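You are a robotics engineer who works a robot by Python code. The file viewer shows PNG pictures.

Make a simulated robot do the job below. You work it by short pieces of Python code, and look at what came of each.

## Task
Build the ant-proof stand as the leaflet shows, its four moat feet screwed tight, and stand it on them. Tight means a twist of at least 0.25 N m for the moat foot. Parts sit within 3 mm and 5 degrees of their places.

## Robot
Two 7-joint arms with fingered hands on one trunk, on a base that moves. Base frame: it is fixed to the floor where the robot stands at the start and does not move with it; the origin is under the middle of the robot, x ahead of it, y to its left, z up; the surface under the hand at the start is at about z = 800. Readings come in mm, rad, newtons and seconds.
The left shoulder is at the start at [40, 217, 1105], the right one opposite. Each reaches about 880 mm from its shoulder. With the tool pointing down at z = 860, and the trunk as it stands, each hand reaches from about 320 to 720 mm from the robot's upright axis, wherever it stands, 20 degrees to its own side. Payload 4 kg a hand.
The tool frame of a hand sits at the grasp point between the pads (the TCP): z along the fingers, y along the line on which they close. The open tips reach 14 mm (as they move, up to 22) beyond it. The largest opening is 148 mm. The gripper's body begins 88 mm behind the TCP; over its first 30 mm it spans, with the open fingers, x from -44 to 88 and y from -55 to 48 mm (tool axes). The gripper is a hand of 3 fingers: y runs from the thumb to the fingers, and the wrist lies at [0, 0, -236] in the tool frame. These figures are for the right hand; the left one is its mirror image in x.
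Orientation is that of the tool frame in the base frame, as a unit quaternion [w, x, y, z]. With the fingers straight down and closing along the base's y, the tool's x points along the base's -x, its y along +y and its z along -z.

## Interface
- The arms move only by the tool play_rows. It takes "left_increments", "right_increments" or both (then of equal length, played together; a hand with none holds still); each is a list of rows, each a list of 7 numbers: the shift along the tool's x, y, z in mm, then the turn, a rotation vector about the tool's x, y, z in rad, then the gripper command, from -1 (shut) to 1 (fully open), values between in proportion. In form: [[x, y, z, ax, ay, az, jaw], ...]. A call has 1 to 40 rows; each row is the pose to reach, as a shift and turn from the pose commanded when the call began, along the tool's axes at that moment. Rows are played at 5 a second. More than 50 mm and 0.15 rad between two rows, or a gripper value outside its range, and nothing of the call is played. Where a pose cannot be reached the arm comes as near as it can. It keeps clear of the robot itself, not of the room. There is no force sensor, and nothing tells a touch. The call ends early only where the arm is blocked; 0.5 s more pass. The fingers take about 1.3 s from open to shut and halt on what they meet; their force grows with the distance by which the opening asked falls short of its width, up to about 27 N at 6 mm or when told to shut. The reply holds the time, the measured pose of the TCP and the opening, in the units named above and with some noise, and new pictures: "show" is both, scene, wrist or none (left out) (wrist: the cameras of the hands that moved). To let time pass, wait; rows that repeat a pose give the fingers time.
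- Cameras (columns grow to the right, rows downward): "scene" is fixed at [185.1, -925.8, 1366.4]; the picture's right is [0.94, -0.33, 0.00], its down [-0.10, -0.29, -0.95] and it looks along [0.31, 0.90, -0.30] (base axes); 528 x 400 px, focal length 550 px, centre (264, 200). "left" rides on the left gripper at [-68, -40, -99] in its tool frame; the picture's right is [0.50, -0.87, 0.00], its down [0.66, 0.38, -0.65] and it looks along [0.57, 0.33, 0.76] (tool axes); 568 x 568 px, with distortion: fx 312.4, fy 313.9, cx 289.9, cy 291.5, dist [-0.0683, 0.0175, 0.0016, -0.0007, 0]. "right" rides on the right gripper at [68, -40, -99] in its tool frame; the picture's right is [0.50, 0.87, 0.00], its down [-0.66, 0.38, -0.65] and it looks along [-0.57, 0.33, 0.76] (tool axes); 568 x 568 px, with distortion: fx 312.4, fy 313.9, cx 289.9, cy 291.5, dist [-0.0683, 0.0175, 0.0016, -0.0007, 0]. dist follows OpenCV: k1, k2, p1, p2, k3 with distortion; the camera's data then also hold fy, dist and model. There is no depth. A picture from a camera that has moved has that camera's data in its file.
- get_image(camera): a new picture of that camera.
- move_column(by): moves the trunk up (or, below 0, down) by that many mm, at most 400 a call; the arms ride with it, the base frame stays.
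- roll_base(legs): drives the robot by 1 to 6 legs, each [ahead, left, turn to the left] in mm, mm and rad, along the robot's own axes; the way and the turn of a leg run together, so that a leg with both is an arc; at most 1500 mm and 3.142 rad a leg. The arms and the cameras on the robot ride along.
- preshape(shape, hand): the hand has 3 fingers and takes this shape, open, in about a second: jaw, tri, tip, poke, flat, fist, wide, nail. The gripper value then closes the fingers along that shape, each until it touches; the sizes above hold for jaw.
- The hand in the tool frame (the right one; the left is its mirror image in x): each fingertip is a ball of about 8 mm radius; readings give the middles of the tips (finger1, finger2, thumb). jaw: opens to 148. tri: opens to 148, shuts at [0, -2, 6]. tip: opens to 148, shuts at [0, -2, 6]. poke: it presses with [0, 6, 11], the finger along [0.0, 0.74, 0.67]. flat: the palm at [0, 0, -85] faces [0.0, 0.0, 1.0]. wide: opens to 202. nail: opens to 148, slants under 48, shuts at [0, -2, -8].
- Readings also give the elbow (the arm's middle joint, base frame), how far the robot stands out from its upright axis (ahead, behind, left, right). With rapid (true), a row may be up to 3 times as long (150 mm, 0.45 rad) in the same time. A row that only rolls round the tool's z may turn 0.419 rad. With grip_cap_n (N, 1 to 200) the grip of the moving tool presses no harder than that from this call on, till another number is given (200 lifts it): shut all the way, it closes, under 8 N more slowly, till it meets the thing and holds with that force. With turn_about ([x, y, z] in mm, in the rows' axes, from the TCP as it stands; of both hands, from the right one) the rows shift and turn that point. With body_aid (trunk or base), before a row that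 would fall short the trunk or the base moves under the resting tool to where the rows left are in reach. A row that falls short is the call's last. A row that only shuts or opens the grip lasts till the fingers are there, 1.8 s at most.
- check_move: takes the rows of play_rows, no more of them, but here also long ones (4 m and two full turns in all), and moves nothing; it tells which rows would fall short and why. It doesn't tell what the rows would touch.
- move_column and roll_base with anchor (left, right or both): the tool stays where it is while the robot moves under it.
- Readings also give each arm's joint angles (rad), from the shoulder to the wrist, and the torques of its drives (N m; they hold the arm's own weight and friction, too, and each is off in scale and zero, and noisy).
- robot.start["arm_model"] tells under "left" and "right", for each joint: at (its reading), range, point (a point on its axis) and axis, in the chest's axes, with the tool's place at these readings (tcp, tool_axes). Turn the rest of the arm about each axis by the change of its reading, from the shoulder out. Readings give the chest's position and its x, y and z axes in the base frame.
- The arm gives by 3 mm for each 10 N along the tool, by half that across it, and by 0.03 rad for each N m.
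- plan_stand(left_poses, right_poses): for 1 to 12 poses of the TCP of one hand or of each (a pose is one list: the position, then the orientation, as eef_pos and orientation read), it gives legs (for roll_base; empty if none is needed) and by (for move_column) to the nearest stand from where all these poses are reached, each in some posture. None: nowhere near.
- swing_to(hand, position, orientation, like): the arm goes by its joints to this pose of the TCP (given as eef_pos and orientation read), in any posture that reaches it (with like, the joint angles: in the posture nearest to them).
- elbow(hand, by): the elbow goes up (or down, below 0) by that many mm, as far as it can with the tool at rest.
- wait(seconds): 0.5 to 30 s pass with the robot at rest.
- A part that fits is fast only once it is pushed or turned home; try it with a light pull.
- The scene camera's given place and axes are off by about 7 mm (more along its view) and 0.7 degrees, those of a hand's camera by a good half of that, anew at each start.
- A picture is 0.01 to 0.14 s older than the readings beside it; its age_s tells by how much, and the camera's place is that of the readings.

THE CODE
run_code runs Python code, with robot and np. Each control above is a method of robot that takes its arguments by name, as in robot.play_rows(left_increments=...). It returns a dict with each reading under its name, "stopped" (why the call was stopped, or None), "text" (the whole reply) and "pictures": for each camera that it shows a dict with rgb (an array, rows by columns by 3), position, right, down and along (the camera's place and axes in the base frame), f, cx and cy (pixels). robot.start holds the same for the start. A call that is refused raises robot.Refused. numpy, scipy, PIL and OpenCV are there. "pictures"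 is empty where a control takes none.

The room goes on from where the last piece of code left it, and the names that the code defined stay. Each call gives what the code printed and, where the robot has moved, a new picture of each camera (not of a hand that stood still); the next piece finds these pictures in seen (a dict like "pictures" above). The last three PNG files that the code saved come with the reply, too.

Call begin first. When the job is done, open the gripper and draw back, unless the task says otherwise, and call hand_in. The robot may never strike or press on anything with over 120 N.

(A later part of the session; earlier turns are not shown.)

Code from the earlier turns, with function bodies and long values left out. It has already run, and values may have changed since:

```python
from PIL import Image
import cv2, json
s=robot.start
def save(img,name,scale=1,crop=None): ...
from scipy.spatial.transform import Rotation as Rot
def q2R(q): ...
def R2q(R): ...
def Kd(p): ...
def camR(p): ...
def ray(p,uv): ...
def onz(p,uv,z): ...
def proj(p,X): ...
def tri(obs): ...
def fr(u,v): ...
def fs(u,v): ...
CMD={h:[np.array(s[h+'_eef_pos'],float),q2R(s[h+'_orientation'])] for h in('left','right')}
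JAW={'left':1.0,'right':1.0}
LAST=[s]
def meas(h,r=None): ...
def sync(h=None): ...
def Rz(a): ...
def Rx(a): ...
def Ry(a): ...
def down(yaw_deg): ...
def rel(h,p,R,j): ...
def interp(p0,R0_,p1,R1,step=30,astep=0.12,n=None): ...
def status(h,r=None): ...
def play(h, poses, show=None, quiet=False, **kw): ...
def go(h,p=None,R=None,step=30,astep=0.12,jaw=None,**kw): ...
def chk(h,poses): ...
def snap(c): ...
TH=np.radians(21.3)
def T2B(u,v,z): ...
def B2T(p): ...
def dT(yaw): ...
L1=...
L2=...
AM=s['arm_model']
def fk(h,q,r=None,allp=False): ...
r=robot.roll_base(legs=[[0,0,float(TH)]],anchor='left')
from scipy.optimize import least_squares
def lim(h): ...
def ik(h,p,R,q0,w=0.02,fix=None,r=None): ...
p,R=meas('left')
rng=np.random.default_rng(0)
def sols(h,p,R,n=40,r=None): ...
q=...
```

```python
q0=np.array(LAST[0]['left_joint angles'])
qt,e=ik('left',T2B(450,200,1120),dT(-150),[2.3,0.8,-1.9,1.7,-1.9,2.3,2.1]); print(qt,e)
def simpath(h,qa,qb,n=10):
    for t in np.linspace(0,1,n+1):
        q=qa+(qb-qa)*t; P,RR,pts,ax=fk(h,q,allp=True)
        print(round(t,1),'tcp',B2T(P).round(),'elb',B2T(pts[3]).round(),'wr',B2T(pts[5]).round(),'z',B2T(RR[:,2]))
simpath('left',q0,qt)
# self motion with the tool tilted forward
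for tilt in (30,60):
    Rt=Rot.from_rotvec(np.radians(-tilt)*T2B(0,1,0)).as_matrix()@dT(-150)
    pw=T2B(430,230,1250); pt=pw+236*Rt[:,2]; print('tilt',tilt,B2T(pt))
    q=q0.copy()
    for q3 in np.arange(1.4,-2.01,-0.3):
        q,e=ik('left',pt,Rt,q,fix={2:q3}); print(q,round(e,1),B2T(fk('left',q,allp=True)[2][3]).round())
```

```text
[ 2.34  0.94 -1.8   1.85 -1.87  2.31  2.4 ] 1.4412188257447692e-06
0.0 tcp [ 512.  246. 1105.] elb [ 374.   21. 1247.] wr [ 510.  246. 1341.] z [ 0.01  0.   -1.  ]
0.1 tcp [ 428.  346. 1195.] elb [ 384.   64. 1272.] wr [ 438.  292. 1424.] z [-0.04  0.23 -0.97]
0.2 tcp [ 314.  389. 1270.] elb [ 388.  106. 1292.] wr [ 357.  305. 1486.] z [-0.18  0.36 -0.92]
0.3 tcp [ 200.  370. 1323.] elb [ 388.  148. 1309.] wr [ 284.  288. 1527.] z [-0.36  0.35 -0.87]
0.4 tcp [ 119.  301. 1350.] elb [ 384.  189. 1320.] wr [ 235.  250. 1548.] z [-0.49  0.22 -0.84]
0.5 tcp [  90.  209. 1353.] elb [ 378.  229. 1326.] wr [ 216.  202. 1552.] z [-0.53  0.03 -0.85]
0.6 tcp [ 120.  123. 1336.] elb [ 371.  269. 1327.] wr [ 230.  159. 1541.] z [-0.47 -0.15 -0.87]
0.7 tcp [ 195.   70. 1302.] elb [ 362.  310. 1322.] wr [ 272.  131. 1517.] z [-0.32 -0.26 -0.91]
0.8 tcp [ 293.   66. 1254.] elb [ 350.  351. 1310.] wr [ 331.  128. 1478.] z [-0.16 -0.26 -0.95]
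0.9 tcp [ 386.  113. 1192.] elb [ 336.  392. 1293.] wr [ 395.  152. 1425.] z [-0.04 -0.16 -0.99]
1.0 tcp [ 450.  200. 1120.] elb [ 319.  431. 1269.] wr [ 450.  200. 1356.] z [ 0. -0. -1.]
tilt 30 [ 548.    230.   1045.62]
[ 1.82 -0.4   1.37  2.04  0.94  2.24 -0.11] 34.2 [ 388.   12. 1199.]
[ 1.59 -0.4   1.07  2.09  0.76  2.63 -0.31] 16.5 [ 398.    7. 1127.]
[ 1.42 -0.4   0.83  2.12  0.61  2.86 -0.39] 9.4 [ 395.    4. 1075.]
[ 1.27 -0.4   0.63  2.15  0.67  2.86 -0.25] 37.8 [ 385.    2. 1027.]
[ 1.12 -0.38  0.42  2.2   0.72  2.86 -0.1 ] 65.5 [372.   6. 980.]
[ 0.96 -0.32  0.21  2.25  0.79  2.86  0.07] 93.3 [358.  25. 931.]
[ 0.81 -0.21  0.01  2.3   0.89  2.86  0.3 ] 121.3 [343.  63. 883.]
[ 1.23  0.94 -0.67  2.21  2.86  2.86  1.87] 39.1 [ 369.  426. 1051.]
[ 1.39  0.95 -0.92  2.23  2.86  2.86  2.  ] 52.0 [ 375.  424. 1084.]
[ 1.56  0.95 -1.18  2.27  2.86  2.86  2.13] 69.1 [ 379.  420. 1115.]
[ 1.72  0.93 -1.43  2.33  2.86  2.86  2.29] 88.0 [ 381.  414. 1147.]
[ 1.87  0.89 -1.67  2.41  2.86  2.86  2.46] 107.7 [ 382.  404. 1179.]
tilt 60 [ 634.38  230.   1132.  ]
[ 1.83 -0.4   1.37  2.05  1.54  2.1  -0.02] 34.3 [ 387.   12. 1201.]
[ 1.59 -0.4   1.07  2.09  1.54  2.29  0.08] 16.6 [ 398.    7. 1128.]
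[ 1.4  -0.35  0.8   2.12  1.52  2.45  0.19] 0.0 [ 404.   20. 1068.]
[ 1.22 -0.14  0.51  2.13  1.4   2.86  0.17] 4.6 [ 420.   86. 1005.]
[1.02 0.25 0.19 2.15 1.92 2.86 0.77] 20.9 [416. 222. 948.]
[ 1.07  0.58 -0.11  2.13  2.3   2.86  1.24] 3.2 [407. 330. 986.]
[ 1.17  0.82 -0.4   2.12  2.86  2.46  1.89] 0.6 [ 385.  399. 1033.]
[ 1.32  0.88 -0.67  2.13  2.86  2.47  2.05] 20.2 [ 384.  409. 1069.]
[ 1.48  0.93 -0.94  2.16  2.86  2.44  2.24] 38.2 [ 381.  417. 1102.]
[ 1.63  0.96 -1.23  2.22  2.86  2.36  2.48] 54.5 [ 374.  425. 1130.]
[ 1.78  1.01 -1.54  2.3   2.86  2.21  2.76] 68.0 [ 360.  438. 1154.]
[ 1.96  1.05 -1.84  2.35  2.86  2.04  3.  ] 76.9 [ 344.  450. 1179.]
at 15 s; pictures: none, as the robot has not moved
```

```python
def qpath(t): 
    q=q0+(qt-q0)*t; q[3]-=0.7*np.sin(np.pi*t); q[0]+=0.1*np.sin(np.pi*t); return q
for t in np.linspace(0,1,11):
    P,RR,pts,ax=fk('left',qpath(t),allp=True)
    print(round(t,1),'tcp',B2T(P).round(),'elb',B2T(pts[3]).round(),'wr',B2T(pts[5]).round(),'z',B2T(RR[:,2]))
```

```text
0.0 tcp [ 512.  246. 1105.] elb [ 374.   21. 1247.] wr [ 510.  246. 1341.] z [ 0.01  0.   -1.  ]
0.1 tcp [ 465.  345. 1235.] elb [ 379.   65. 1281.] wr [ 474.  262. 1455.] z [-0.04  0.35 -0.94]
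0.2 tcp [ 370.  398. 1359.] elb [ 377.  109. 1311.] wr [ 428.  259. 1540.] z [-0.25  0.59 -0.77]
0.3 tcp [ 258.  389. 1457.] elb [ 371.  152. 1333.] wr [ 390.  250. 1594.] z [-0.56  0.59 -0.58]
0.4 tcp [ 169.  323. 1519.] elb [ 363.  193. 1347.] wr [ 364.  241. 1622.] z [-0.83  0.35 -0.44]
0.5 tcp [ 133.  223. 1539.] elb [ 355.  234. 1353.] wr [ 349.  235. 1632.] z [-0.92 -0.05 -0.4 ]
0.6 tcp [ 163.  126. 1517.] elb [ 349.  274. 1351.] wr [ 346.  226. 1626.] z [-0.78 -0.42 -0.46]
0.7 tcp [ 244.   64. 1456.] elb [ 344.  314. 1341.] wr [ 359.  211. 1600.] z [-0.49 -0.62 -0.61]
0.8 tcp [ 343.   60. 1359.] elb [ 338.  354. 1323.] wr [ 388.  195. 1547.] z [-0.19 -0.57 -0.8 ]
0.9 tcp [ 420.  113. 1241.] elb [ 331.  393. 1299.] wr [ 425.  188. 1464.] z [-0.02 -0.32 -0.95]
1.0 tcp [ 450.  200. 1120.] elb [ 319.  431. 1269.] wr [ 450.  200. 1356.] z [ 0. -0. -1.]
at 15 s; pictures: none, as the robot has not moved
```

```python
def swing(h,q,p=None,R=None):
    if p is None:
        p,R=fk(h,q); u,_,vt=np.linalg.svd(R); R=u@vt
    r=robot.swing_to(hand=h,position=[float(x) for x in p],orientation=R2q(R),like=[float(x) for x in q]); LAST[0]=r
    CMD[h]=[np.array(p,float),R]; status(h); print('  elbowT',B2T(r[h+'_elbow']))
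    return r
for t in (0.2,0.4,0.6,0.8,1.0):
    try:
        r=swing('left',qpath(t))
        if r['stopped'] or np.abs(np.array(r['left_joint angles'])-qpath(t)).max()>0.6: print('differs',qpath(t)); break
    except robot.Refused as e:
        print('refused',t,e); break
```

```text
left t 17.1 pos [ 202.1  506.  1359.4] err [1.7  0.83 0.58] rerr(deg) [ 0.05 -0.04 -0.03] w 148.1 q [ 2.12 -0.14  0.76  1.28 -0.17  2.35  0.55] stop None
  elbowT [ 372.25  106.88 1313.7 ]
left t 19.1 pos [  40.5  362.8 1518.5] err [ 0.74 -0.13  0.04] rerr(deg) [-0.01  0.09  0.04] w 148.1 q [ 2.23  0.13  0.11  1.06 -0.59  2.34  1.  ] stop None
  elbowT [ 360.52  191.85 1347.9 ]
left t 21.0 pos [ 105.8  176.3 1514.9] err [ 0.89 -0.23  0.47] rerr(deg) [ 0.02  0.09 -0.16] w 148.1 q [ 2.29  0.41 -0.53  1.11 -0.99  2.31  1.49] stop None
  elbowT [ 347.65  278.87 1349.2 ]
left t 23.0 pos [ 297.5  180.4 1357. ] err [ 1.28 -0.57  0.36] rerr(deg) [-0.03  0.   -0.05] w 148.1 q [ 2.34  0.68 -1.17  1.41 -1.42  2.3   1.96] stop None
  elbowT [ 336.3   357.67 1325.3 ]
left t 24.9 pos [ 345.5  351.2 1117. ] err [-0.03  0.88  0.14] rerr(deg) [-0.12 -0.17 -0.1 ] w 148.1 q [ 2.33  0.95 -1.76  1.87 -1.89  2.33  2.41] stop None
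  elbowT [ 321.45  436.87 1264.5 ]
at 25 s; pictures: scene, left
```

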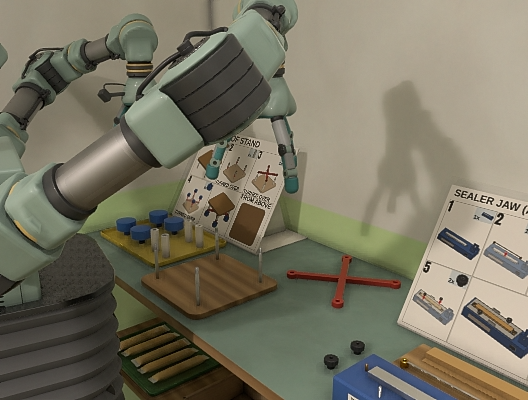

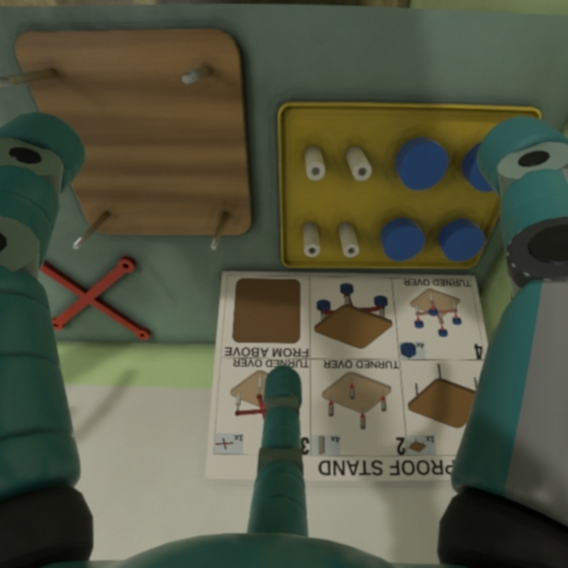

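```python
L3=seen['left']
f1=lambda u,v: fr(u,v)
pts={'sFR':[(L1,fr(605,677)),(L2,fr(661,902)),(L3,(311,250))],
'sFL':[(L1,fr(516,677)),(L2,fr(519,902)),(L3,(351,250))],
'sNR':[(L1,fr(616,868)),(L3,(316,171))],
'sNL':[(L1,fr(508,869)),(L3,(362,171))],
'fFR':[(L1,fr(395,697)),(L2,fr(327,933)),(L3,(403,241))],
'fFL':[(L1,fr(259,694)),(L3,(463,242))],
'fNR':[(L1,fr(363,881)),(L3,(423,165))],
'studFL':[(L1,fr(841,692)),(L2,fr(1068,932)),(L3,(214,246))],
'studNL':[(L1,fr(967,1120)),(L3,(186,79))],
'leafBR':[(L1,fr(785,623)),(L2,fr(893,802)),(L3,(221,271))],
'leafTR':[(L1,fr(843,162)),(L2,fr(921,214)),(L3,(205,478))],
}
for k,o in pts.items():
    X,e=tri(o); print(k,B2T(X),e)
print(B2T(onz(L1,fr(200,877),845)))
```

```text
sFR [599.41 229.18 864.87] [1.5, 3.2, 0.4]
sFL [595.07 280.95 872.51] [1.6, 2.7, 0.3]
sNR [493.13 229.2  872.11] [1.4, 1.2]
sNL [493.39 280.5  869.81] [1.3, 1.1]
fFR [586.02 349.84 865.03] [1.1, 1.4, 0.6]
fFL [590.05 433.61 859.53] [1.1, 0.9]
fNR [490.52 353.43 854.82] [1.3, 1.1]
studFL [570.67 109.88 898.67] [2.0, 4.3, 0.9]
studNL [400.67 113.23 904.77] [0.5, 0.4]
leafBR [681.66  85.16 800.68] [1.0, 1.9, 1.0]
leafTR [ 833.17   84.22 1066.12] [0.5, 0.9, 0.9]
[493.19 441.12 845.  ]
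at 25 s; pictures: none, as the robot has not moved
```

```python
def base_to(uT,vT,head=None,**kw):
    x,y,hd=LAST[0]['robot x, y, heading']
    d=Rz(-hd)@(T2B(uT,vT,0)-np.array([x,y,0]))
    r=robot.roll_base(legs=[[float(d[0]),float(d[1]),0.0 if head is None else float(head-hd)]],**kw); LAST[0]=r; sync()
    x,y,hd=r['robot x, y, heading']; print('base',B2T([x,y,0]),hd,r['stopped'],r['text'].splitlines()[-1],'elbows',B2T(r['left_elbow']),B2T(r['right_elbow']))
    return r
base_to(20,-80)
r=robot.roll_base(legs=[[0,0,float(TH-LAST[0]['robot x, y, heading'][2])]]); LAST[0]=r; sync()
print(r['text']); print(B2T(r['left_elbow']),B2T(r['left_eef_pos']),B2T(r['right_eef_pos']))
```

```text
base [ 18.8  -79.24   0.  ] 0.153 None chest axes: [[0.9887, 0.1498, -0.0038], [-0.1498, 0.9887, -0.0006], [0.0037, 0.0012, 1.0]] elbows [ 340.79  358.18 1262.8 ] [ 195.2  -535.27 1311.3 ]
t: 28.3
left_eef_pos: [308.7, 350.6, 1117.2]
left_orientation: [0.0, 0.849, 0.528, 0.002]
left_gripper_width: 148.1
left_shape: jaw
left_fingertips: [[-71.8, 40.8, 6.6], [70.7, 40.6, 6.5], [0.1, -82.1, 5.1]]
left_joint angles: [2.327, 0.946, -1.759, 1.871, -1.888, 2.335, 2.409]
left_joint torques: [10.92, -6.22, 5.86, -3.57, -0.02, 0.1, 0.02]
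left_elbow: [72.6, 474.6, 1261.3]
right_eef_pos: [535.8, -91.8, 1152.6]
right_orientation: [-0.002, -0.182, 0.983, 0.0]
right_gripper_width: 147.9
right_shape: jaw
right_fingertips: [[70.4, 41.0, 6.2], [-70.8, 40.9, 6.5], [0.7, -82.2, 6.5]]
right_joint angles: [2.307, 0.634, -1.766, 1.609, -1.784, 2.258, 1.745]
right_joint torques: [13.76, -3.95, 5.42, -3.57, -0.13, -0.13, -0.04]
right_elbow: [450.9, -348.6, 1307.6]
trunk travel left (down, up): [-276.0, 230.0]
robot x, y, heading: [46.8, -64.9, 0.367]
stands out: [530.0, 276.0, 567.0, 483.0]
chest position: [50.6, -65.6, 1104.9]
chest axes: [[0.9328, 0.3603, -0.004], [-0.3603, 0.9328, 0.0003], [0.0038, 0.0011, 1.0]]
[ 240.04  415.81 1261.3 ] [ 414.97  214.52 1117.2 ] [ 465.85 -280.16 1152.6 ]
at 28 s; pictures: scene, right, left
```

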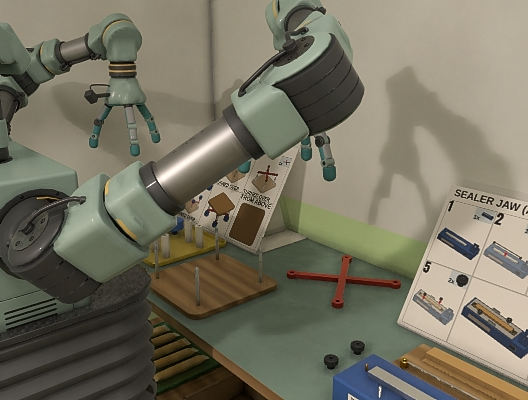

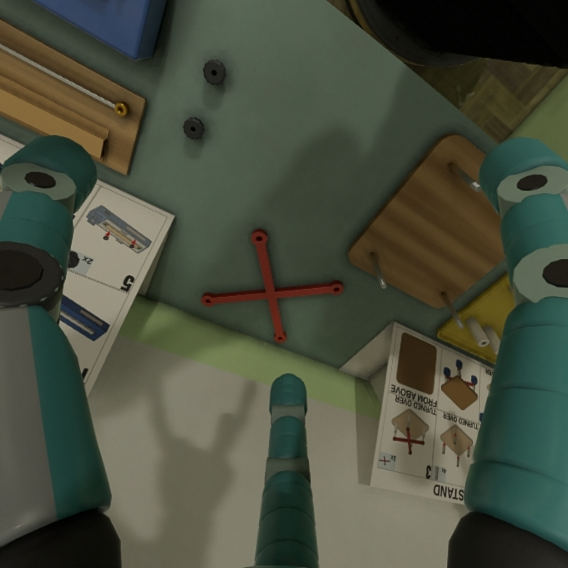

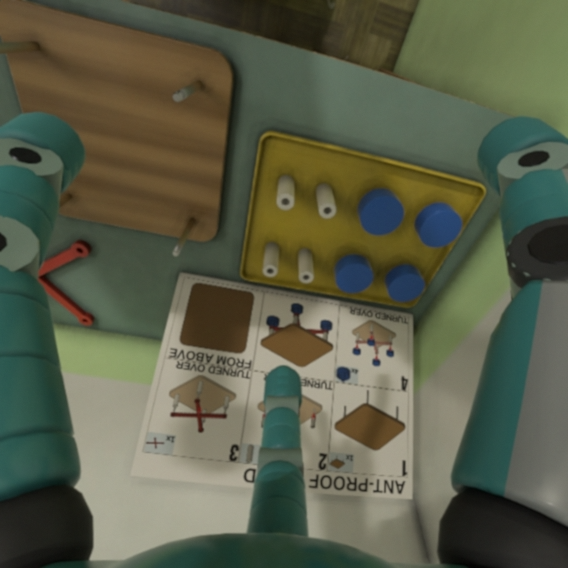

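```python
def shot(h,n=3):
    ps=[robot.get_image(camera=h) for i in range(n)]
    P=[x['pictures'][h] for x in ps]
    o=dict(P[0]); o['rgb']=np.mean([p['rgb'].astype(np.float32) for p in P],0).round().astype(np.uint8)
    for k in('position','right','down','along'): o[k]=np.mean([p[k] for p in P],0)
    o['hand']=h
    return o
def tilt(au,av): # rotation about table u and v axes, degrees
    return Rot.from_rotvec(np.radians(T2B(au,av,0))).as_matrix()
def goyaw(h,p,yaw_from,yaw_to,Rt=np.eye(3)):
    n=int(abs(yaw_to-yaw_from)//120)
    p0=CMD[h][0]
    for i in range(1,n+1):
        go(h,p0+(p-p0)*i/(n+1),dT(yaw_from+(yaw_to-yaw_from)*i/(n+1)),quiet=True)
    return go(h,p,Rt@dT(yaw_to))
CAL=[]
views=[(500,250,980,-150,0,0),(560,255,960,-150,0,0),(540,200,990,-130,0,-15),(520,260,960,-180,0,15),(545,270,980,-210,15,0)]
y0=-137
for u,v,z,yw,au,av in views:
    r=goyaw('left',T2B(u,v,z),y0,yw,tilt(au,av)); y0=yw
    print('  elbow',B2T(r['left_elbow']))
    if r['stopped']: break
    robot.wait(seconds=0.5); CAL.append(shot('left'))
x=robot.get_image(camera='left'); print(x.keys()); print(x['text'])
def montage(ims,name,cols=3,scale=1):
    ims=[cv2.resize(np.ascontiguousarray(i),None,fx=scale,fy=scale,interpolation=cv2.INTER_CUBIC) for i in ims]
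    while len(ims)%cols: ims.append(np.zeros_like(ims[0]))
    Image.fromarray(np.vstack([np.hstack(ims[i:i+cols]) for i in range(0,len(ims),cols)])).save(name)
montage([c['rgb'] for c in CAL],'a.png')
```

```text
left t 30.5 pos [373.5 415.2 979.6] err [-1.53  0.65 -0.4 ] rerr(deg) [-0.05  0.1  -0.22] w 148.1 q [ 1.99  0.96 -1.81  1.75 -1.98  2.    2.19] stop None
  elbow [ 276.04  420.88 1194.1 ]
left t 32.3 pos [428.3 440.  960.4] err [-0.82 -1.    0.4 ] rerr(deg) [-0.1   0.21 -0.22] w 148.1 q [ 1.91  0.85 -1.83  1.49 -1.98  1.94  2.08] stop None
  elbow [ 311.01  391.36 1186.3 ]
left t 34.2 pos [430.3 381.4 989.3] err [-0.16 -1.09 -0.7 ] rerr(deg) [-0.17 -0.07 -0.13] w 148.1 q [ 1.92  0.92 -1.68  1.88 -2.11  1.83  2.83] stop None
  elbow [ 293.48  409.46 1184.7 ]
left t 37.1 pos [390.  430.7 960.2] err [-0.03 -0.43  0.2 ] rerr(deg) [-0.44 -0.13 -0.09] w 148.1 q [ 1.97  0.78 -2.    1.38 -1.87  2.13  1.37] stop None
  elbow [ 321.18  372.58 1200.5 ]
left t 39.3 pos [409.4 449.  979.3] err [-0.29 -0.53 -0.7 ] rerr(deg) [-0.4   0.44 -0.02] w 148.1 q [ 2.09  0.76 -2.06  1.59 -2.06  1.99  1.11] stop None
  elbow [ 314.76  371.54 1232.8 ]
dict_keys(['stopped', 'text', 'taken', 'pictures'])
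taken
at 40 s; pictures: scene, left, a.png
```

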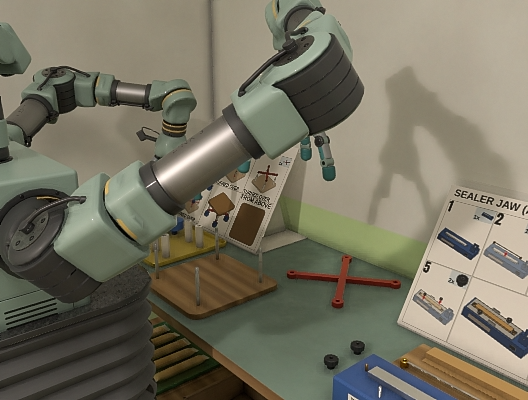

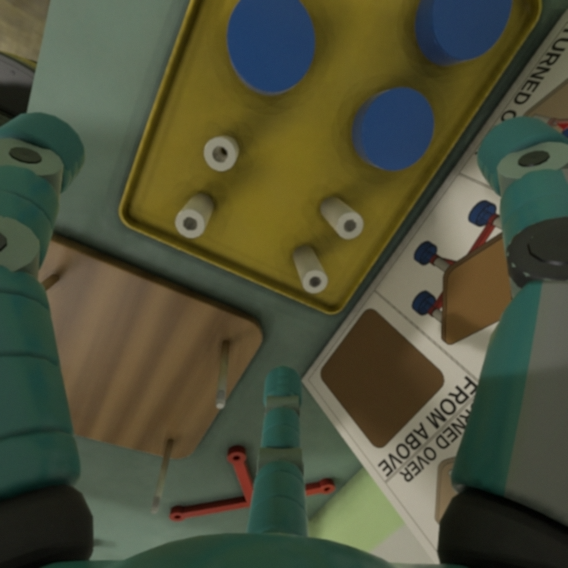

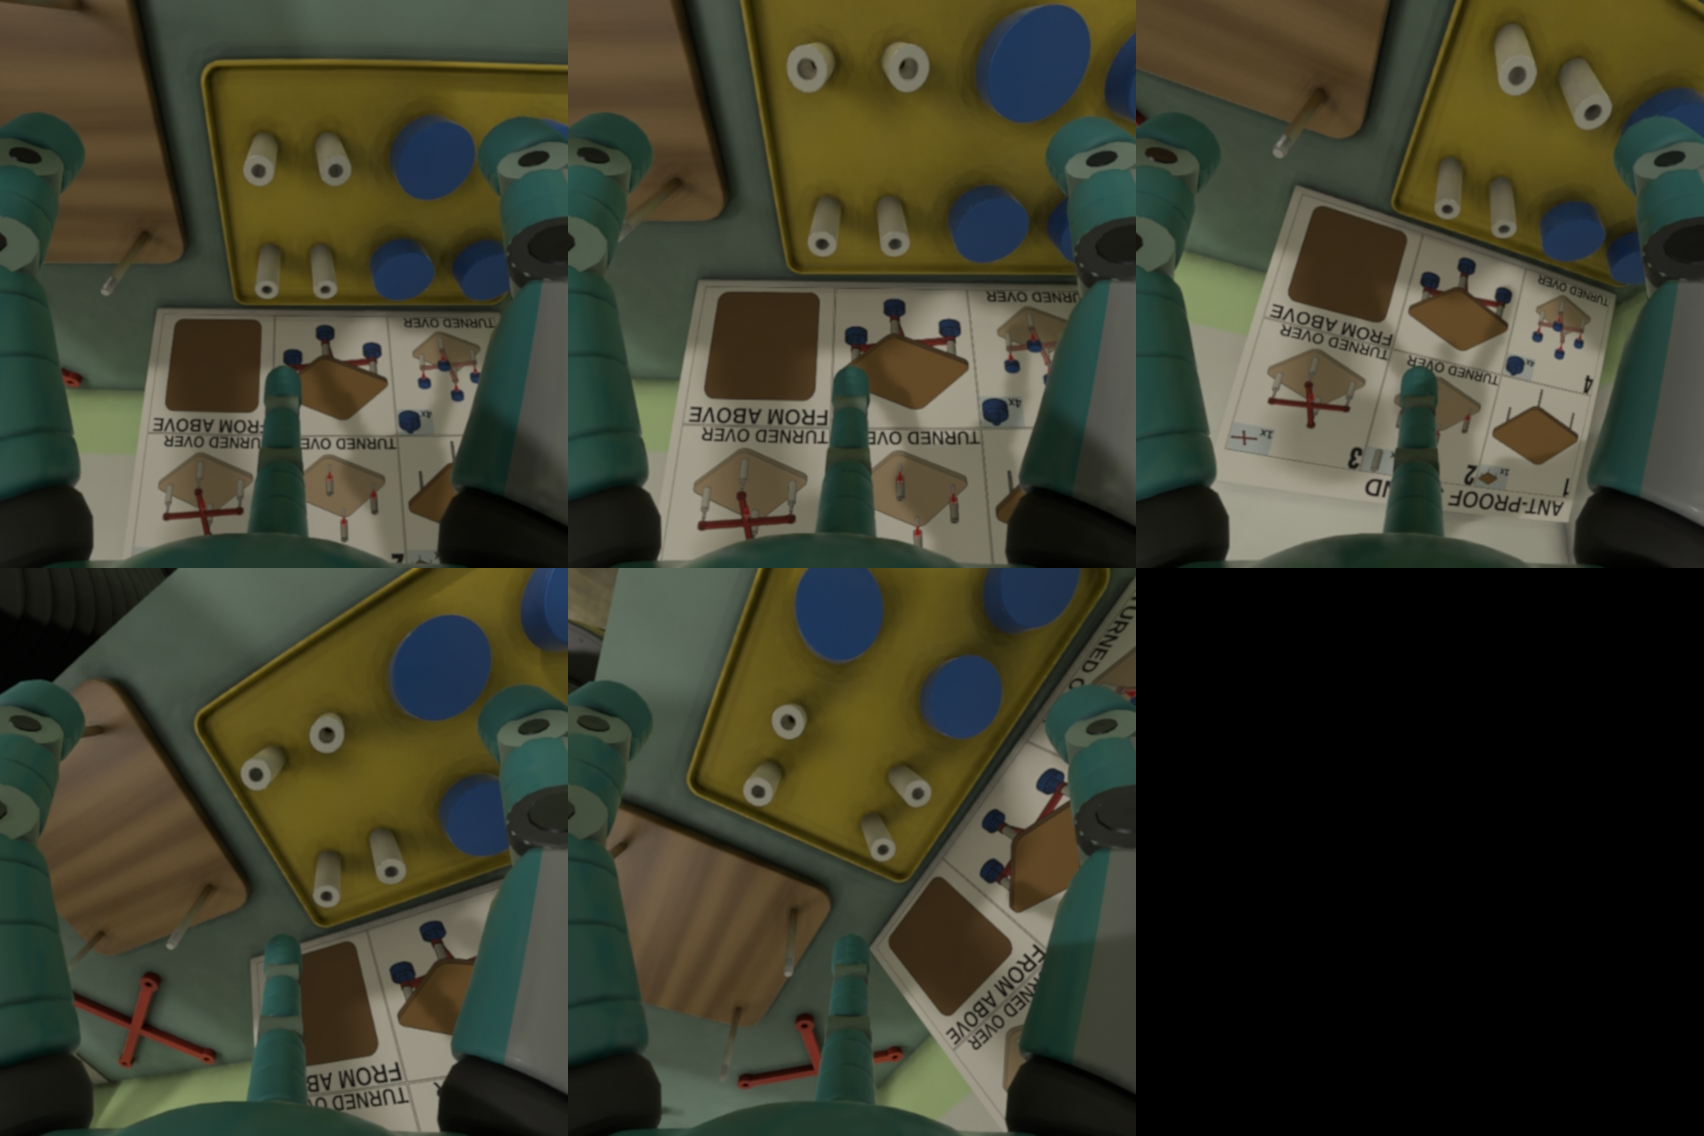

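```python
views=[(545,280,960,-245,0,0),(560,260,960,-290,-15,0),(570,250,970,-330,0,0),(550,240,950,-350,0,-18),(545,225,965,-400,15,0),(545,240,940,-420,-10,0)]
for u,v,z,yw,au,av in views:
    c=chk('left',[(T2B(u,v,z),tilt(au,av)@dT(yw))])
    if 'every row' not in c['text']: continue
    r=goyaw('left',T2B(u,v,z),y0,yw,tilt(au,av)); y0=yw
    print('  elbow',B2T(r['left_elbow']))
    if r['stopped']: break
    robot.wait(seconds=0.5); CAL.append(shot('left'))
montage([c['rgb'] for c in CAL[5:]],'a.png')
```

```text
every row is in reach
left fingertips at the last pose, as now bent (base frame): [[326.0, 477.0, 954.0], [428.0, 379.0, 954.0], [462.0, 517.0, 953.0]]
left t 41.6 pos [405.7 456.6 958.7] err [-0.36 -2.25 -1.3 ] rerr(deg) [-0.19 -0.17 -0.2 ] w 148.1 q [ 2.03  0.9  -2.    1.53 -1.86  1.83  0.43] stop None
  elbow [ 290.05  403.4  1204.5 ]
every row is in reach
left fingertips at the last pose, as now bent (base frame): [[386.0, 511.0, 933.0], [387.0, 373.0, 968.0], [509.0, 446.0, 961.0]]
left t 44.1 pos [426.3 445.5 959.1] err [-1.   -0.16 -0.9 ] rerr(deg) [-0.18  0.17 -0.02] w 148.1 q [ 1.94  0.92 -1.92  1.39 -1.65  1.76 -0.47] stop None
  elbow [ 292.01  414.76 1185.6 ]
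every row is in reach
left fingertips at the last pose, as now bent (base frame): [[452.0, 520.0, 964.0], [363.0, 409.0, 964.0], [504.0, 387.0, 964.0]]
left t 46.5 pos [440.2 438.  970.2] err [-0.05 -1.98  0.2 ] rerr(deg) [-0.2   0.16  0.04] w 148.1 q [ 2.06  0.77 -2.07  1.43 -1.77  1.79 -1.04] stop None
  elbow [ 313.83  373.84 1221.6 ]
every row is in reach
left fingertips at the last pose, as now bent (base frame): [[463.0, 494.0, 963.0], [348.0, 423.0, 920.0], [468.0, 353.0, 948.0]]
left t 48.4 pos [424.  423.2 949. ] err [-1.25 -0.19 -1.  ] rerr(deg) [-0.27  0.13 -0.33] w 148.1 q [ 2.07  0.98 -2.02  1.89 -2.    1.49 -0.95] stop None
  elbow [ 267.75  425.5  1200.3 ]
every row is in reach
left fingertips at the last pose, as now bent (base frame): [[505.0, 424.0, 955.0], [372.0, 467.0, 979.0], [398.0, 332.0, 943.0]]
left t 51.2 pos [424.5 406.3 963.5] err [-1.54 -1.3  -1.5 ] rerr(deg) [-0.4   0.04 -0.31] w 148.1 q [ 2.16  0.64 -2.23  1.63 -1.84  1.78 -2.01] stop None
  elbow [ 324.06  332.07 1259.4 ]
every row is in reach
left fingertips at the last pose, as now bent (base frame): [[501.0, 407.0, 941.0], [391.0, 495.0, 919.0], [369.0, 356.0, 941.0]]
left t 53.4 pos [421.  420.5 939.5] err [ 0.41 -1.08 -0.5 ] rerr(deg) [-0.13 -0.11 -0.09] w 148.1 q [ 2.04  0.89 -2.08  1.55 -1.61  1.6  -2.56] stop None
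  elbow [ 291.54  402.81 1204.1 ]
at 54 s; pictures: scene, left, a.png
```

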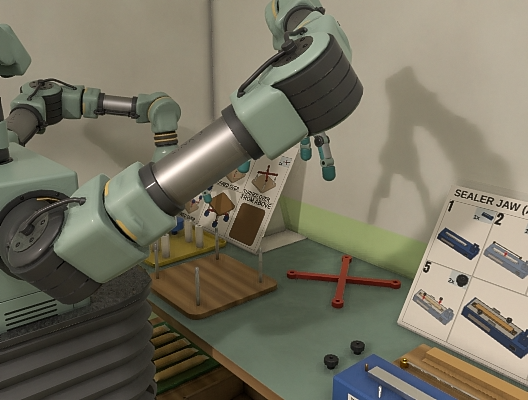

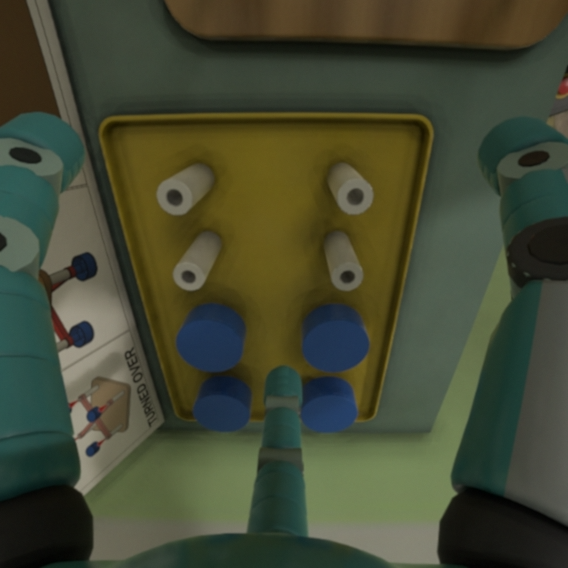

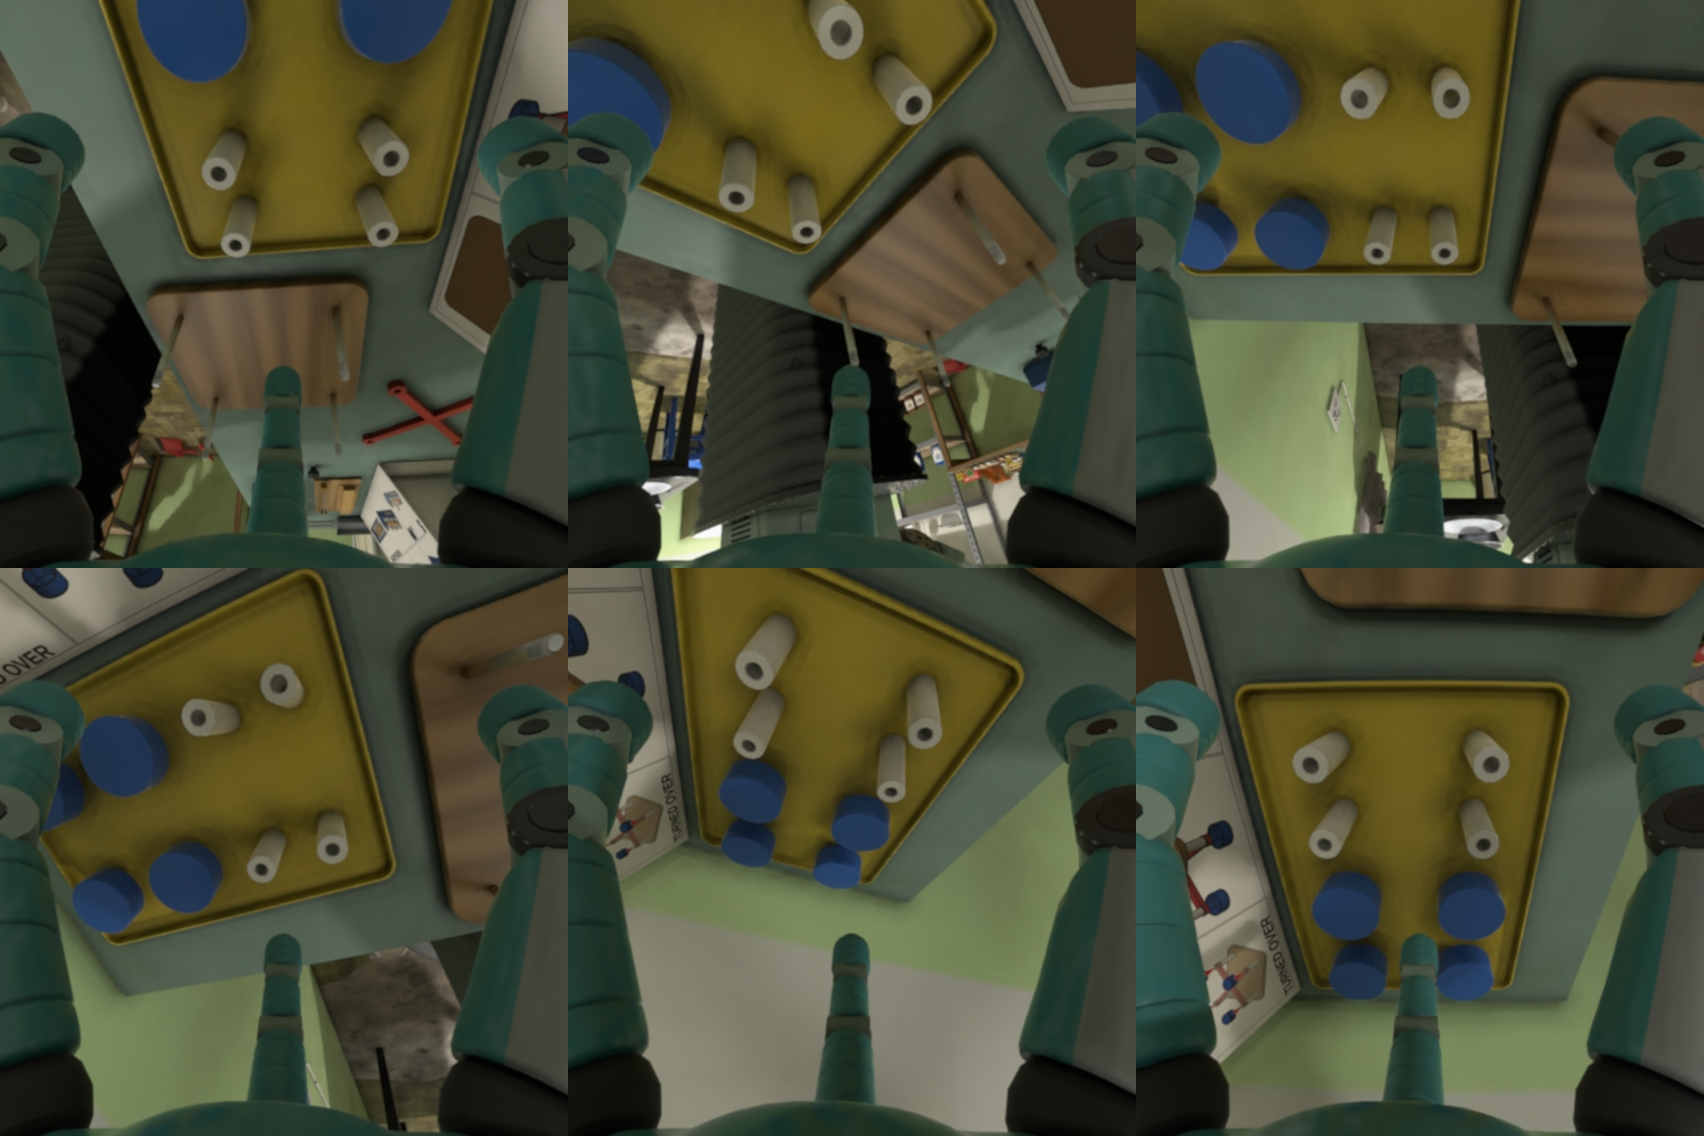

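```python
from scipy.ndimage import map_coordinates, gaussian_filter
def radial(g,c,r0,r1,sign=1,n=48,it=3):
    c=np.array(c,float)
    for _ in range(it):
        P=[]
        for a in np.linspace(0,2*np.pi,n,endpoint=False):
            rs=np.arange(r0,r1,0.1); d=np.array([np.cos(a),np.sin(a)])
            v=map_coordinates(g,[c[1]+rs*d[1],c[0]+rs*d[0]],order=3,mode='nearest',prefilter=False)
            gr=np.gradient(v)*sign; P.append(c+rs[np.argmax(gr)]*d)
        P=np.array(P,np.float32)
        for k in range(2):
            e=cv2.fitEllipse(P); cc=np.array(e[0]); th=np.radians(e[2])
            Q=(P-cc)@np.array([[np.cos(th),-np.sin(th)],[np.sin(th),np.cos(th)]]); rr=np.abs(np.hypot(Q[:,0]/(e[1][0]/2),Q[:,1]/(e[1][1]/2))-1)
            P=P[rr<=max(np.percentile(rr,85),0.03)]
        c=cc
    return c,e
def gray(p): return p['rgb'].astype(float).mean(2)
man=[[(258,171),(336,171),(267,289),(325,289)],
[(807,68),(908,68),(822,244),(895,244)],
[(1517,75),(1592,112),(1447,209),(1504,229)],
[(256,774),(326,733),(326,896),(391,871)],
[(761,791),(789,721),(882,849),(917,793)],
[(235,245),(218,174),(383,234),(391,158)],
[(806,231),(737,198),(913,105),(841,32)],
[(1444,253),(1377,253),(1451,98),(1360,99)],
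[(333,849),(262,869),(279,684),(198,718)],
[(926,733),(891,792),(754,668),(748,746)],
[(1491,764),(1484,844),(1310,765),(1324,844)]]
OBS=[];tiles=[]
for i,(p,m) in enumerate(zip(CAL,man)):
    g=gray(p)
    for j,uv in enumerate(m):
        c,e=radial(g,(uv[0]%568,uv[1]%568),2.5,12)
        OBS.append((i,j,c))
        x,y=int(c[0]),int(c[1]); t=cv2.resize(p['rgb'][max(y-20,0):y+20,x-20:x+20],(160,160),interpolation=cv2.INTER_CUBIC)
        cv2.ellipse(t,(((c[0]-x+20.5)*4-.5,(c[1]-y+20.5)*4-.5),(e[1][0]*4,e[1][1]*4),e[2]),(255,0,0),1); tiles.append(t)
montage(tiles,'a.png',cols=8)
def corr(p,d):
    R=camR(p); o=dict(p); Rn=R@Rot.from_rotvec(d[3:6]).as_matrix()
    o['position']=np.array(p['position'])+R@d[:3]; o['right'],o['down'],o['along']=Rn.T
    if len(d)>6: o['f']=p['f']*(1+d[6]); o['fy']=p['fy']*(1+d[6])
    if len(d)>7: o['cx']=p['cx']+d[7]; o['cy']=p['cy']+d[8]
    return o
def BA(C,OBS,X0,nd=6):
    def f(x):
        d=x[:nd];X=x[nd:].reshape(-1,3); cs=[corr(p,d) for p in C]
        return np.concatenate([proj(cs[i],X[j])[0]-c for i,j,c in OBS])
    o=least_squares(f,np.r_[np.zeros(nd),np.ravel(X0)],loss='soft_l1',f_scale=0.7,x_scale='jac')
    sd=np.sqrt(np.diag(np.linalg.inv(o.jac.T@o.jac)))*o.fun.std()
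    print('rms',o.fun.std(),'d',o.x[:3],np.degrees(o.x[3:6]),o.x[6:nd],'sd',sd[:3],np.degrees(sd[3:6]),sd[6:nd])
    return o.x[:nd],o.x[nd:].reshape(-1,3),o.fun.reshape(-1,2)
X0=[T2B(495,229,865),T2B(495,281,865),T2B(598,229,865),T2B(598,281,865)]
for nd in (9,7,6):
    dL,SL,res=BA(CAL,OBS,X0,nd); print(B2T(SL))
print(res.reshape(-1,8))
```

```text
rms 0.726978498409819 d [3.98 3.66 2.26] [-1.58 -0.34 -0.24] [ 0.02 -1.16  7.23] sd [1.06 1.27 4.76] [0.95 0.42 0.19] [0.02 2.32 6.28]
[[504.07 231.68 863.06]
 [504.01 283.8  863.23]
 [609.27 231.87 863.57]
 [609.18 284.05 863.43]]
rms 0.7224519715951262 d [4.32 2.64 7.68] [-0.54 -0.25 -0.22] [0.] sd [1.01 1.   1.47] [0.26 0.25 0.18] [0.01]
[[504.05 231.73 862.95]
 [503.99 283.79 863.18]
 [609.23 231.81 863.57]
 [609.11 283.9  863.52]]
rms 0.7261470838971087 d [4.4  2.48 8.4 ] [-0.58 -0.27 -0.22] [] sd [1.01 0.97 0.68] [0.24 0.25 0.18] []
[[504.03 231.73 862.91]
 [503.98 283.82 863.12]
 [609.24 231.78 863.56]
 [609.12 283.89 863.54]]
[[-0.37  0.35 -0.6   0.53 -0.43 -0.02 -0.44  0.12]
 [-0.4   0.11  0.09 -0.04 -0.02  0.27 -0.    0.12]
 [-0.1   0.34 -0.21  0.46 -0.35  0.26 -0.33 -0.01]
 [ 0.43 -0.35  0.58 -0.33  0.12 -0.28  0.03  0.14]
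 [ 0.04 -0.56  0.07 -0.57 -0.06 -0.28  0.05 -0.07]
 [ 0.46  0.33  0.32  0.84  0.43  1.04  0.56  1.41]
 [-0.99 -0.71 -1.22 -0.25 -0.8  -0.41 -1.66 -0.23]
 [ 0.79 -0.33  0.68 -0.22  1.06 -0.38  0.16 -0.3 ]
 [-0.42  0.65 -0.25  0.52 -0.38  0.57 -0.68  0.55]
 [ 0.03  0.2   0.08 -0.16 -0.52  0.52 -0.05  0.1 ]
 [ 2.3  -0.59  1.94 -1.08  2.45 -0.9   2.7  -1.2 ]]
at 54 s; pictures: a.png
```

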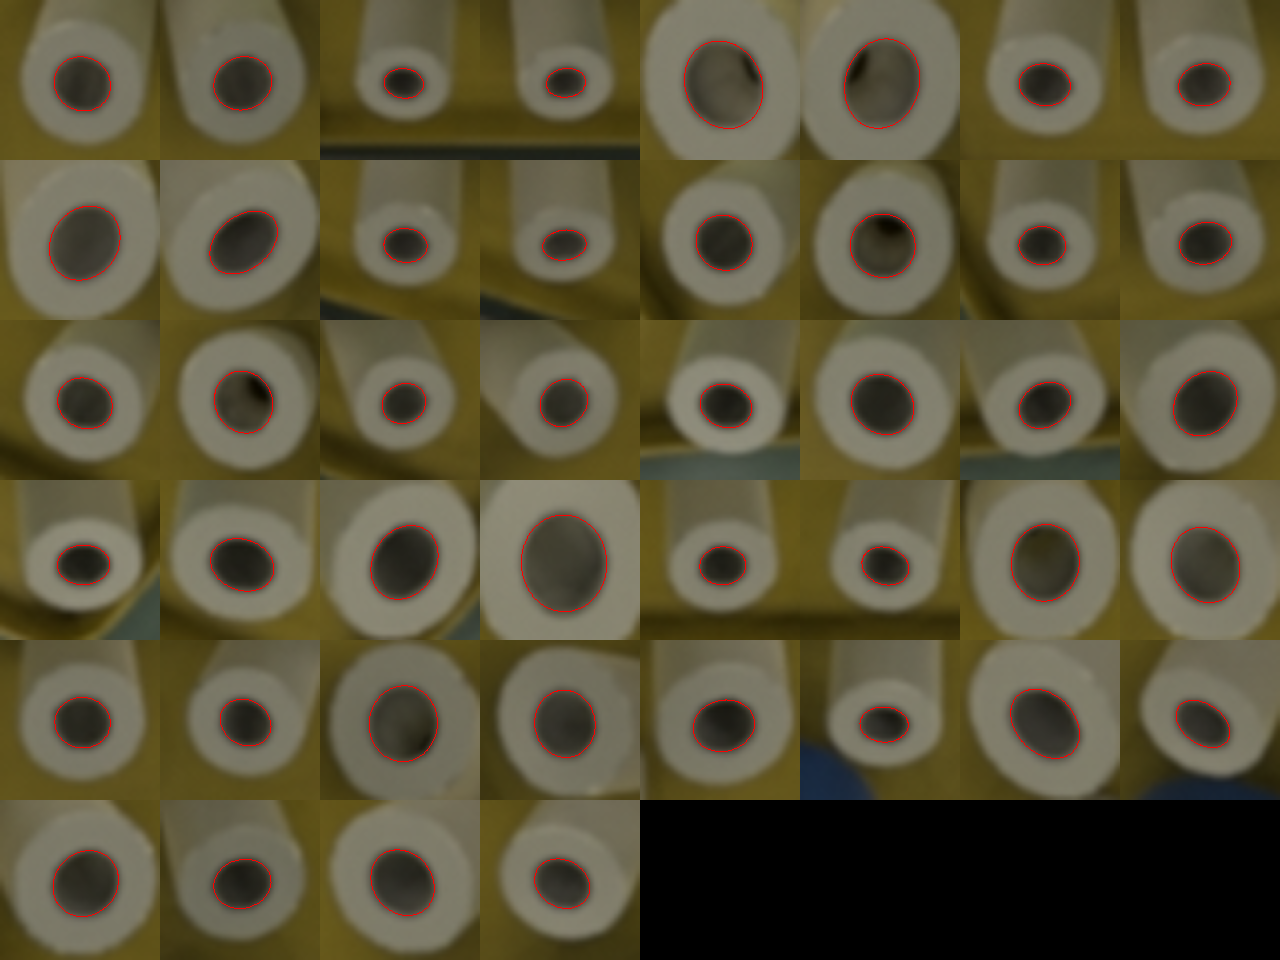

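```python
DC={'left':dL,'right':np.zeros(6)}
def cshot(h,n=3): return corr(shot(h,n),DC[h])
CL=[corr(p,dL) for p in CAL]
def ortho(p,c,z,half=40,s=8):
    # top view (table axes: up=+u, left=+v) of plane z round table point c
    a=(np.arange(int(2*half*s))+0.5)/s-half
    U,V=np.meshgrid(c[0]-a,c[1]-a,indexing='ij')
    X=(Rz(TH)@np.stack([U.ravel(),V.ravel(),np.full(U.size,z)])).T
    K,d=Kd(p); Xc=(X-p['position'])@camR(p); x=Xc[:,0]/Xc[:,2]; y=Xc[:,1]/Xc[:,2]; r2=x*x+y*y
    k=1+d[0]*r2+d[1]*r2*r2; xd=x*k+2*d[2]*x*y+d[3]*(r2+2*x*x); yd=y*k+d[2]*(r2+2*y*y)+2*d[3]*x*y
    mx=(K[0,0]*xd+K[0,2]).reshape(U.shape).astype(np.float32); my=(K[1,1]*yd+K[1,2]).reshape(U.shape).astype(np.float32)
    return cv2.remap(p['rgb'],mx,my,cv2.INTER_CUBIC)
for i,j in [(1,0),(1,1),(6,3),(7,2)]:
    o=ortho(CL[i],B2T(SL[j]),863.2,20,8); g=gaussian_filter(o.astype(float)[...,2],1)
    print('bore',np.array(radial(g,(160,160),20,55)[1][1])/8,'od',np.array(radial(g,(160,160),60,110,-1)[1][1])/8)
go('left',T2B(500,230,1000),dT(-400))
for shp in ('jaw','tri','tip'):
    robot.preshape(shape=shp,hand='left')
    for j in (0.5,0,-0.3,-0.5,-0.7,-1):
        r=play('left',[(CMD['left'][0],CMD['left'][1],j)],quiet=True); print(shp,j,r['left_gripper_width'],r['left_fingertips'])
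        if j==-0.7: tiles.append(snap('left')['rgb'])
montage(tiles[-3:],'a.png')
robot.preshape(shape='jaw',hand='left'); JAW['left']=1
```

```text
bore [9.39 9.92] od [20.7  24.39]
bore [9.38 9.66] od [20.8  25.04]
bore [9.67 9.81] od [21.15 23.16]
bore [9.38 9.65] od [20.69 25.81]
left t 55.3 pos [381.  395.3 999. ] err [-1.3  -0.61 -1.  ] rerr(deg) [-0.08  0.24  0.06] w 148.1 q [ 2.25  0.86 -2.15  1.75 -1.71  1.77 -2.07] stop None
jaw 0.5 107.3 [[-55.9, 31.0, 6.1], [54.7, 30.4, 5.9], [-0.1, -63.8, 6.3]]
jaw 0 72.5 [[-38.4, 22.4, 6.0], [37.7, 21.7, 6.6], [0.1, -45.4, 6.4]]
jaw -0.3 52.8 [[-29.1, 17.1, 5.7], [28.7, 16.3, 6.2], [0.4, -34.5, 6.4]]
jaw -0.5 38.1 [[-22.6, 12.5, 5.9], [23.2, 13.2, 5.9], [0.1, -26.8, 6.0]]
jaw -0.7 23.4 [[-16.4, 9.0, 4.9], [15.1, 9.0, 4.4], [0.0, -19.1, 5.2]]
jaw -1 0.0 [[-5.5, 3.3, 5.7], [4.5, 3.2, 6.3], [0.8, -5.3, 6.3]]
tri 0.5 105.7 [[-49.6, 28.8, 6.0], [50.2, 28.4, 5.9], [0.2, -61.6, 6.3]]
tri 0 74.2 [[-39.0, 22.0, 6.2], [38.9, 21.7, 6.2], [-0.6, -45.8, 6.7]]
tri -0.3 52.4 [[-29.0, 16.6, 4.8], [29.1, 15.9, 4.9], [0.1, -33.7, 5.8]]
tri -0.5 37.0 [[-22.4, 13.4, 5.6], [22.4, 13.0, 6.4], [-0.7, -26.2, 6.3]]
tri -0.7 20.8 [[-15.0, 8.5, 5.5], [16.7, 8.8, 6.4], [-0.1, -19.5, 5.4]]
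tri -1 0.0 [[-5.0, 2.8, 5.6], [4.3, 3.0, 6.5], [0.2, -4.4, 6.4]]
tip 0.5 108.2 [[-53.1, 31.3, 6.2], [52.9, 31.2, 5.7], [-0.3, -62.8, 5.9]]
tip 0 73.4 [[-38.3, 22.1, 6.0], [39.0, 22.1, 6.2], [0.2, -44.4, 6.2]]
tip -0.3 50.4 [[-29.0, 16.7, 6.3], [28.4, 17.0, 6.0], [-0.4, -34.5, 6.4]]
tip -0.5 34.9 [[-20.9, 11.8, 7.3], [20.8, 11.9, 5.2], [-0.2, -25.3, 6.4]]
tip -0.7 21.3 [[-8.0, 5.1, 2.0], [9.1, 5.6, 2.4], [0.5, -14.4, 3.1]]
tip -1 0.0 [[-4.7, 3.1, 5.7], [4.8, 3.3, 6.4], [0.1, -4.8, 5.3]]
at 85 s; pictures: scene, left, a.png
```

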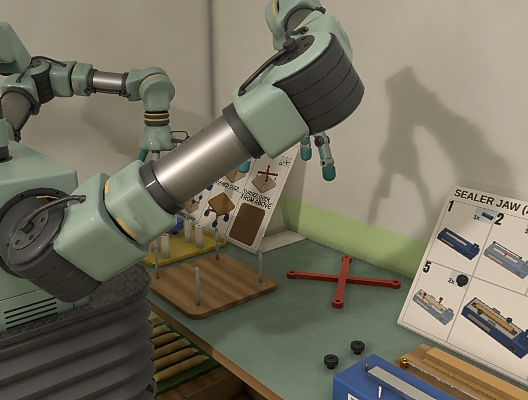

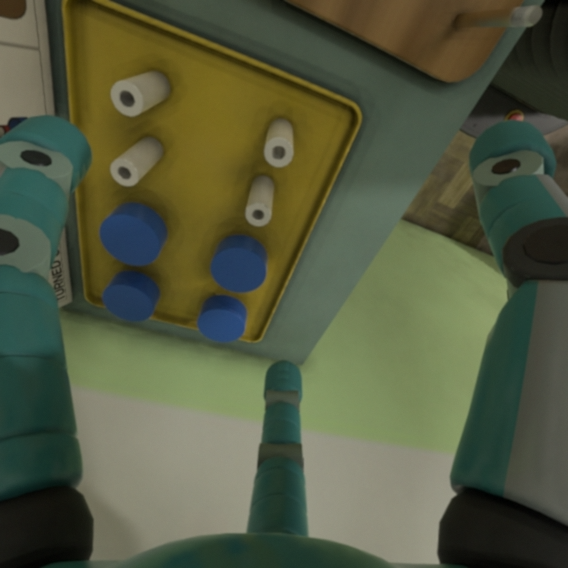

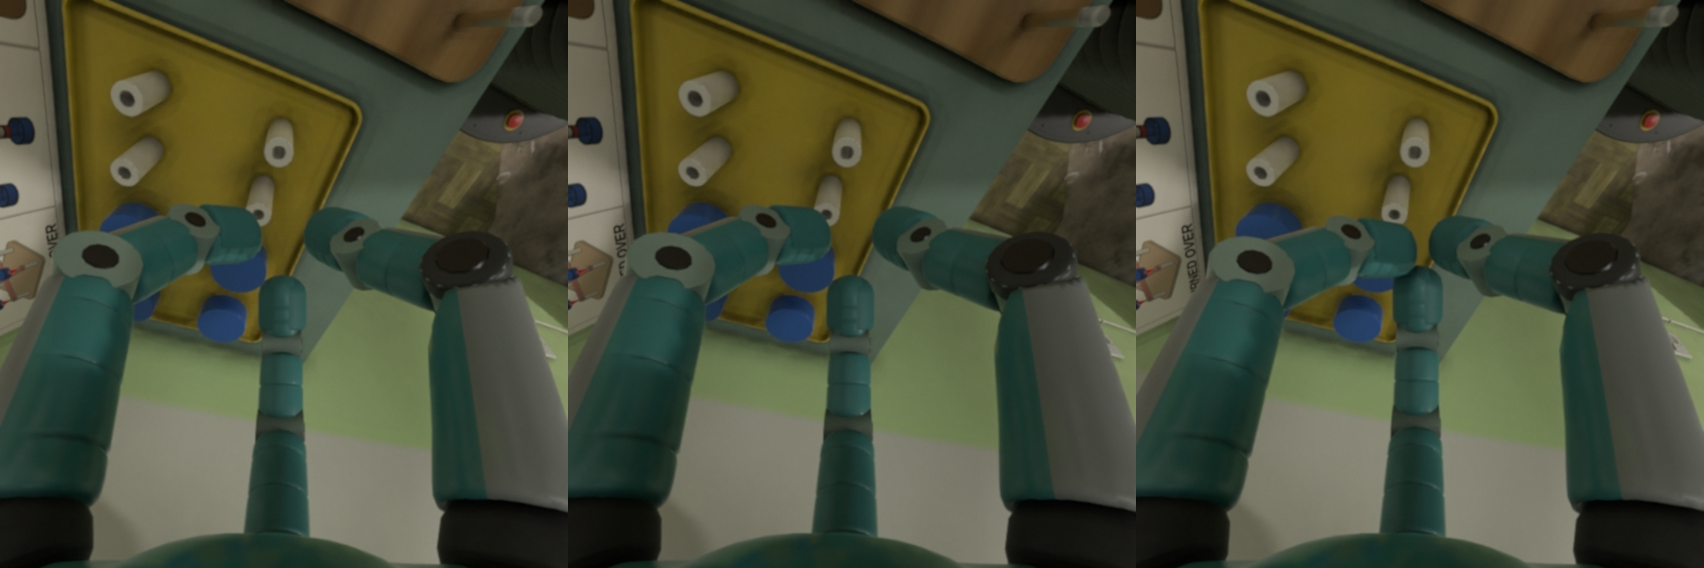

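```python
SV=[]
views=[(490,20,970,-420),(540,30,970,-330),(470,30,970,-330),(495,100,970,-240),(495,20,970,-240),(430,30,975,-150)]
y0=-400
for u,v,z,yw in views:
    c=chk('left',[(T2B(u,v,z),dT(yw))])
    if 'every row' not in c['text']: continue
    r=goyaw('left',T2B(u,v,z),y0,yw); y0=yw
    print('  elbow',B2T(r['left_elbow']))
    if r['stopped']: break
    robot.wait(seconds=0.5); SV.append(cshot('left'))
montage([c['rgb'] for c in SV],'a.png')
```

```text
every row is in reach
left fingertips at the last pose, as now bent (base frame): [[528.0, 184.0, 963.0], [419.0, 270.0, 963.0], [397.0, 132.0, 964.0]]
left t 87.7 pos [449.4 194.3 970.8] err [ 0.14 -2.33  0.8 ] rerr(deg) [ 0.11 -0.04 -0.09] w 147.8 q [ 2.06  0.45 -1.93  1.8  -1.66  1.61 -1.86] stop None
  elbow [ 366.23  268.72 1259.1 ]
every row is in reach
left fingertips at the last pose, as now bent (base frame): [[504.0, 304.0, 964.0], [415.0, 193.0, 964.0], [555.0, 171.0, 964.0]]
left t 91.6 pos [490.2 223.9 970.5] err [-2.02 -0.21  0.5 ] rerr(deg) [-0.15  0.31 -0.37] w 147.8 q [ 2.02  0.41 -1.94  1.59 -1.66  1.67 -0.5 ] stop None
  elbow [ 375.17  261.37 1245.8 ]
every row is in reach
left fingertips at the last pose, as now bent (base frame): [[438.0, 279.0, 964.0], [350.0, 168.0, 964.0], [490.0, 146.0, 964.0]]
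left t 93.5 pos [426.7 196.  969.4] err [-0.3  -2.68 -0.6 ] rerr(deg) [ 0.    0.   -0.12] w 147.8 q [ 2.05  0.5  -1.9   1.89 -1.69  1.64 -0.24] stop None
  elbow [ 360.06  285.94 1250.6 ]
every row is in reach
left fingertips at the last pose, as now bent (base frame): [[343.0, 284.0, 964.0], [454.0, 195.0, 964.0], [475.0, 336.0, 964.0]]
left t 97.3 pos [424.7 271.9 969.4] err [-0.16 -1.08 -0.6 ] rerr(deg) [-0.11  0.04 -0.2 ] w 147.8 q [ 2.04  0.65 -1.92  1.84 -1.75  1.72  1.1 ] stop None
  elbow [ 339.08  334.26 1236.7 ]
every row is in reach
left fingertips at the last pose, as now bent (base frame): [[372.0, 210.0, 964.0], [483.0, 121.0, 964.0], [504.0, 261.0, 964.0]]
left t 99.1 pos [452.7 198.  970. ] err [-1.22 -0.44  0.  ] rerr(deg) [ 0.08  0.22 -0.09] w 147.8 q [ 2.    0.46 -1.85  1.78 -1.73  1.71  1.24] stop None
  elbow [ 373.22  274.26 1238.8 ]
every row is in reach
left fingertips at the last pose, as now bent (base frame): [[376.0, 102.0, 969.0], [465.0, 213.0, 969.0], [325.0, 235.0, 969.0]]
left t 102.9 pos [388.7 183.4 976.5] err [-1.03 -0.75  1.5 ] rerr(deg) [-0.1   0.21 -0.22] w 147.8 q [ 1.97  0.55 -1.71  2.04 -1.8   1.79  2.99] stop None
  elbow [ 362.02  302.24 1227.5 ]
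at 103 s; pictures: scene, left, a.png
```

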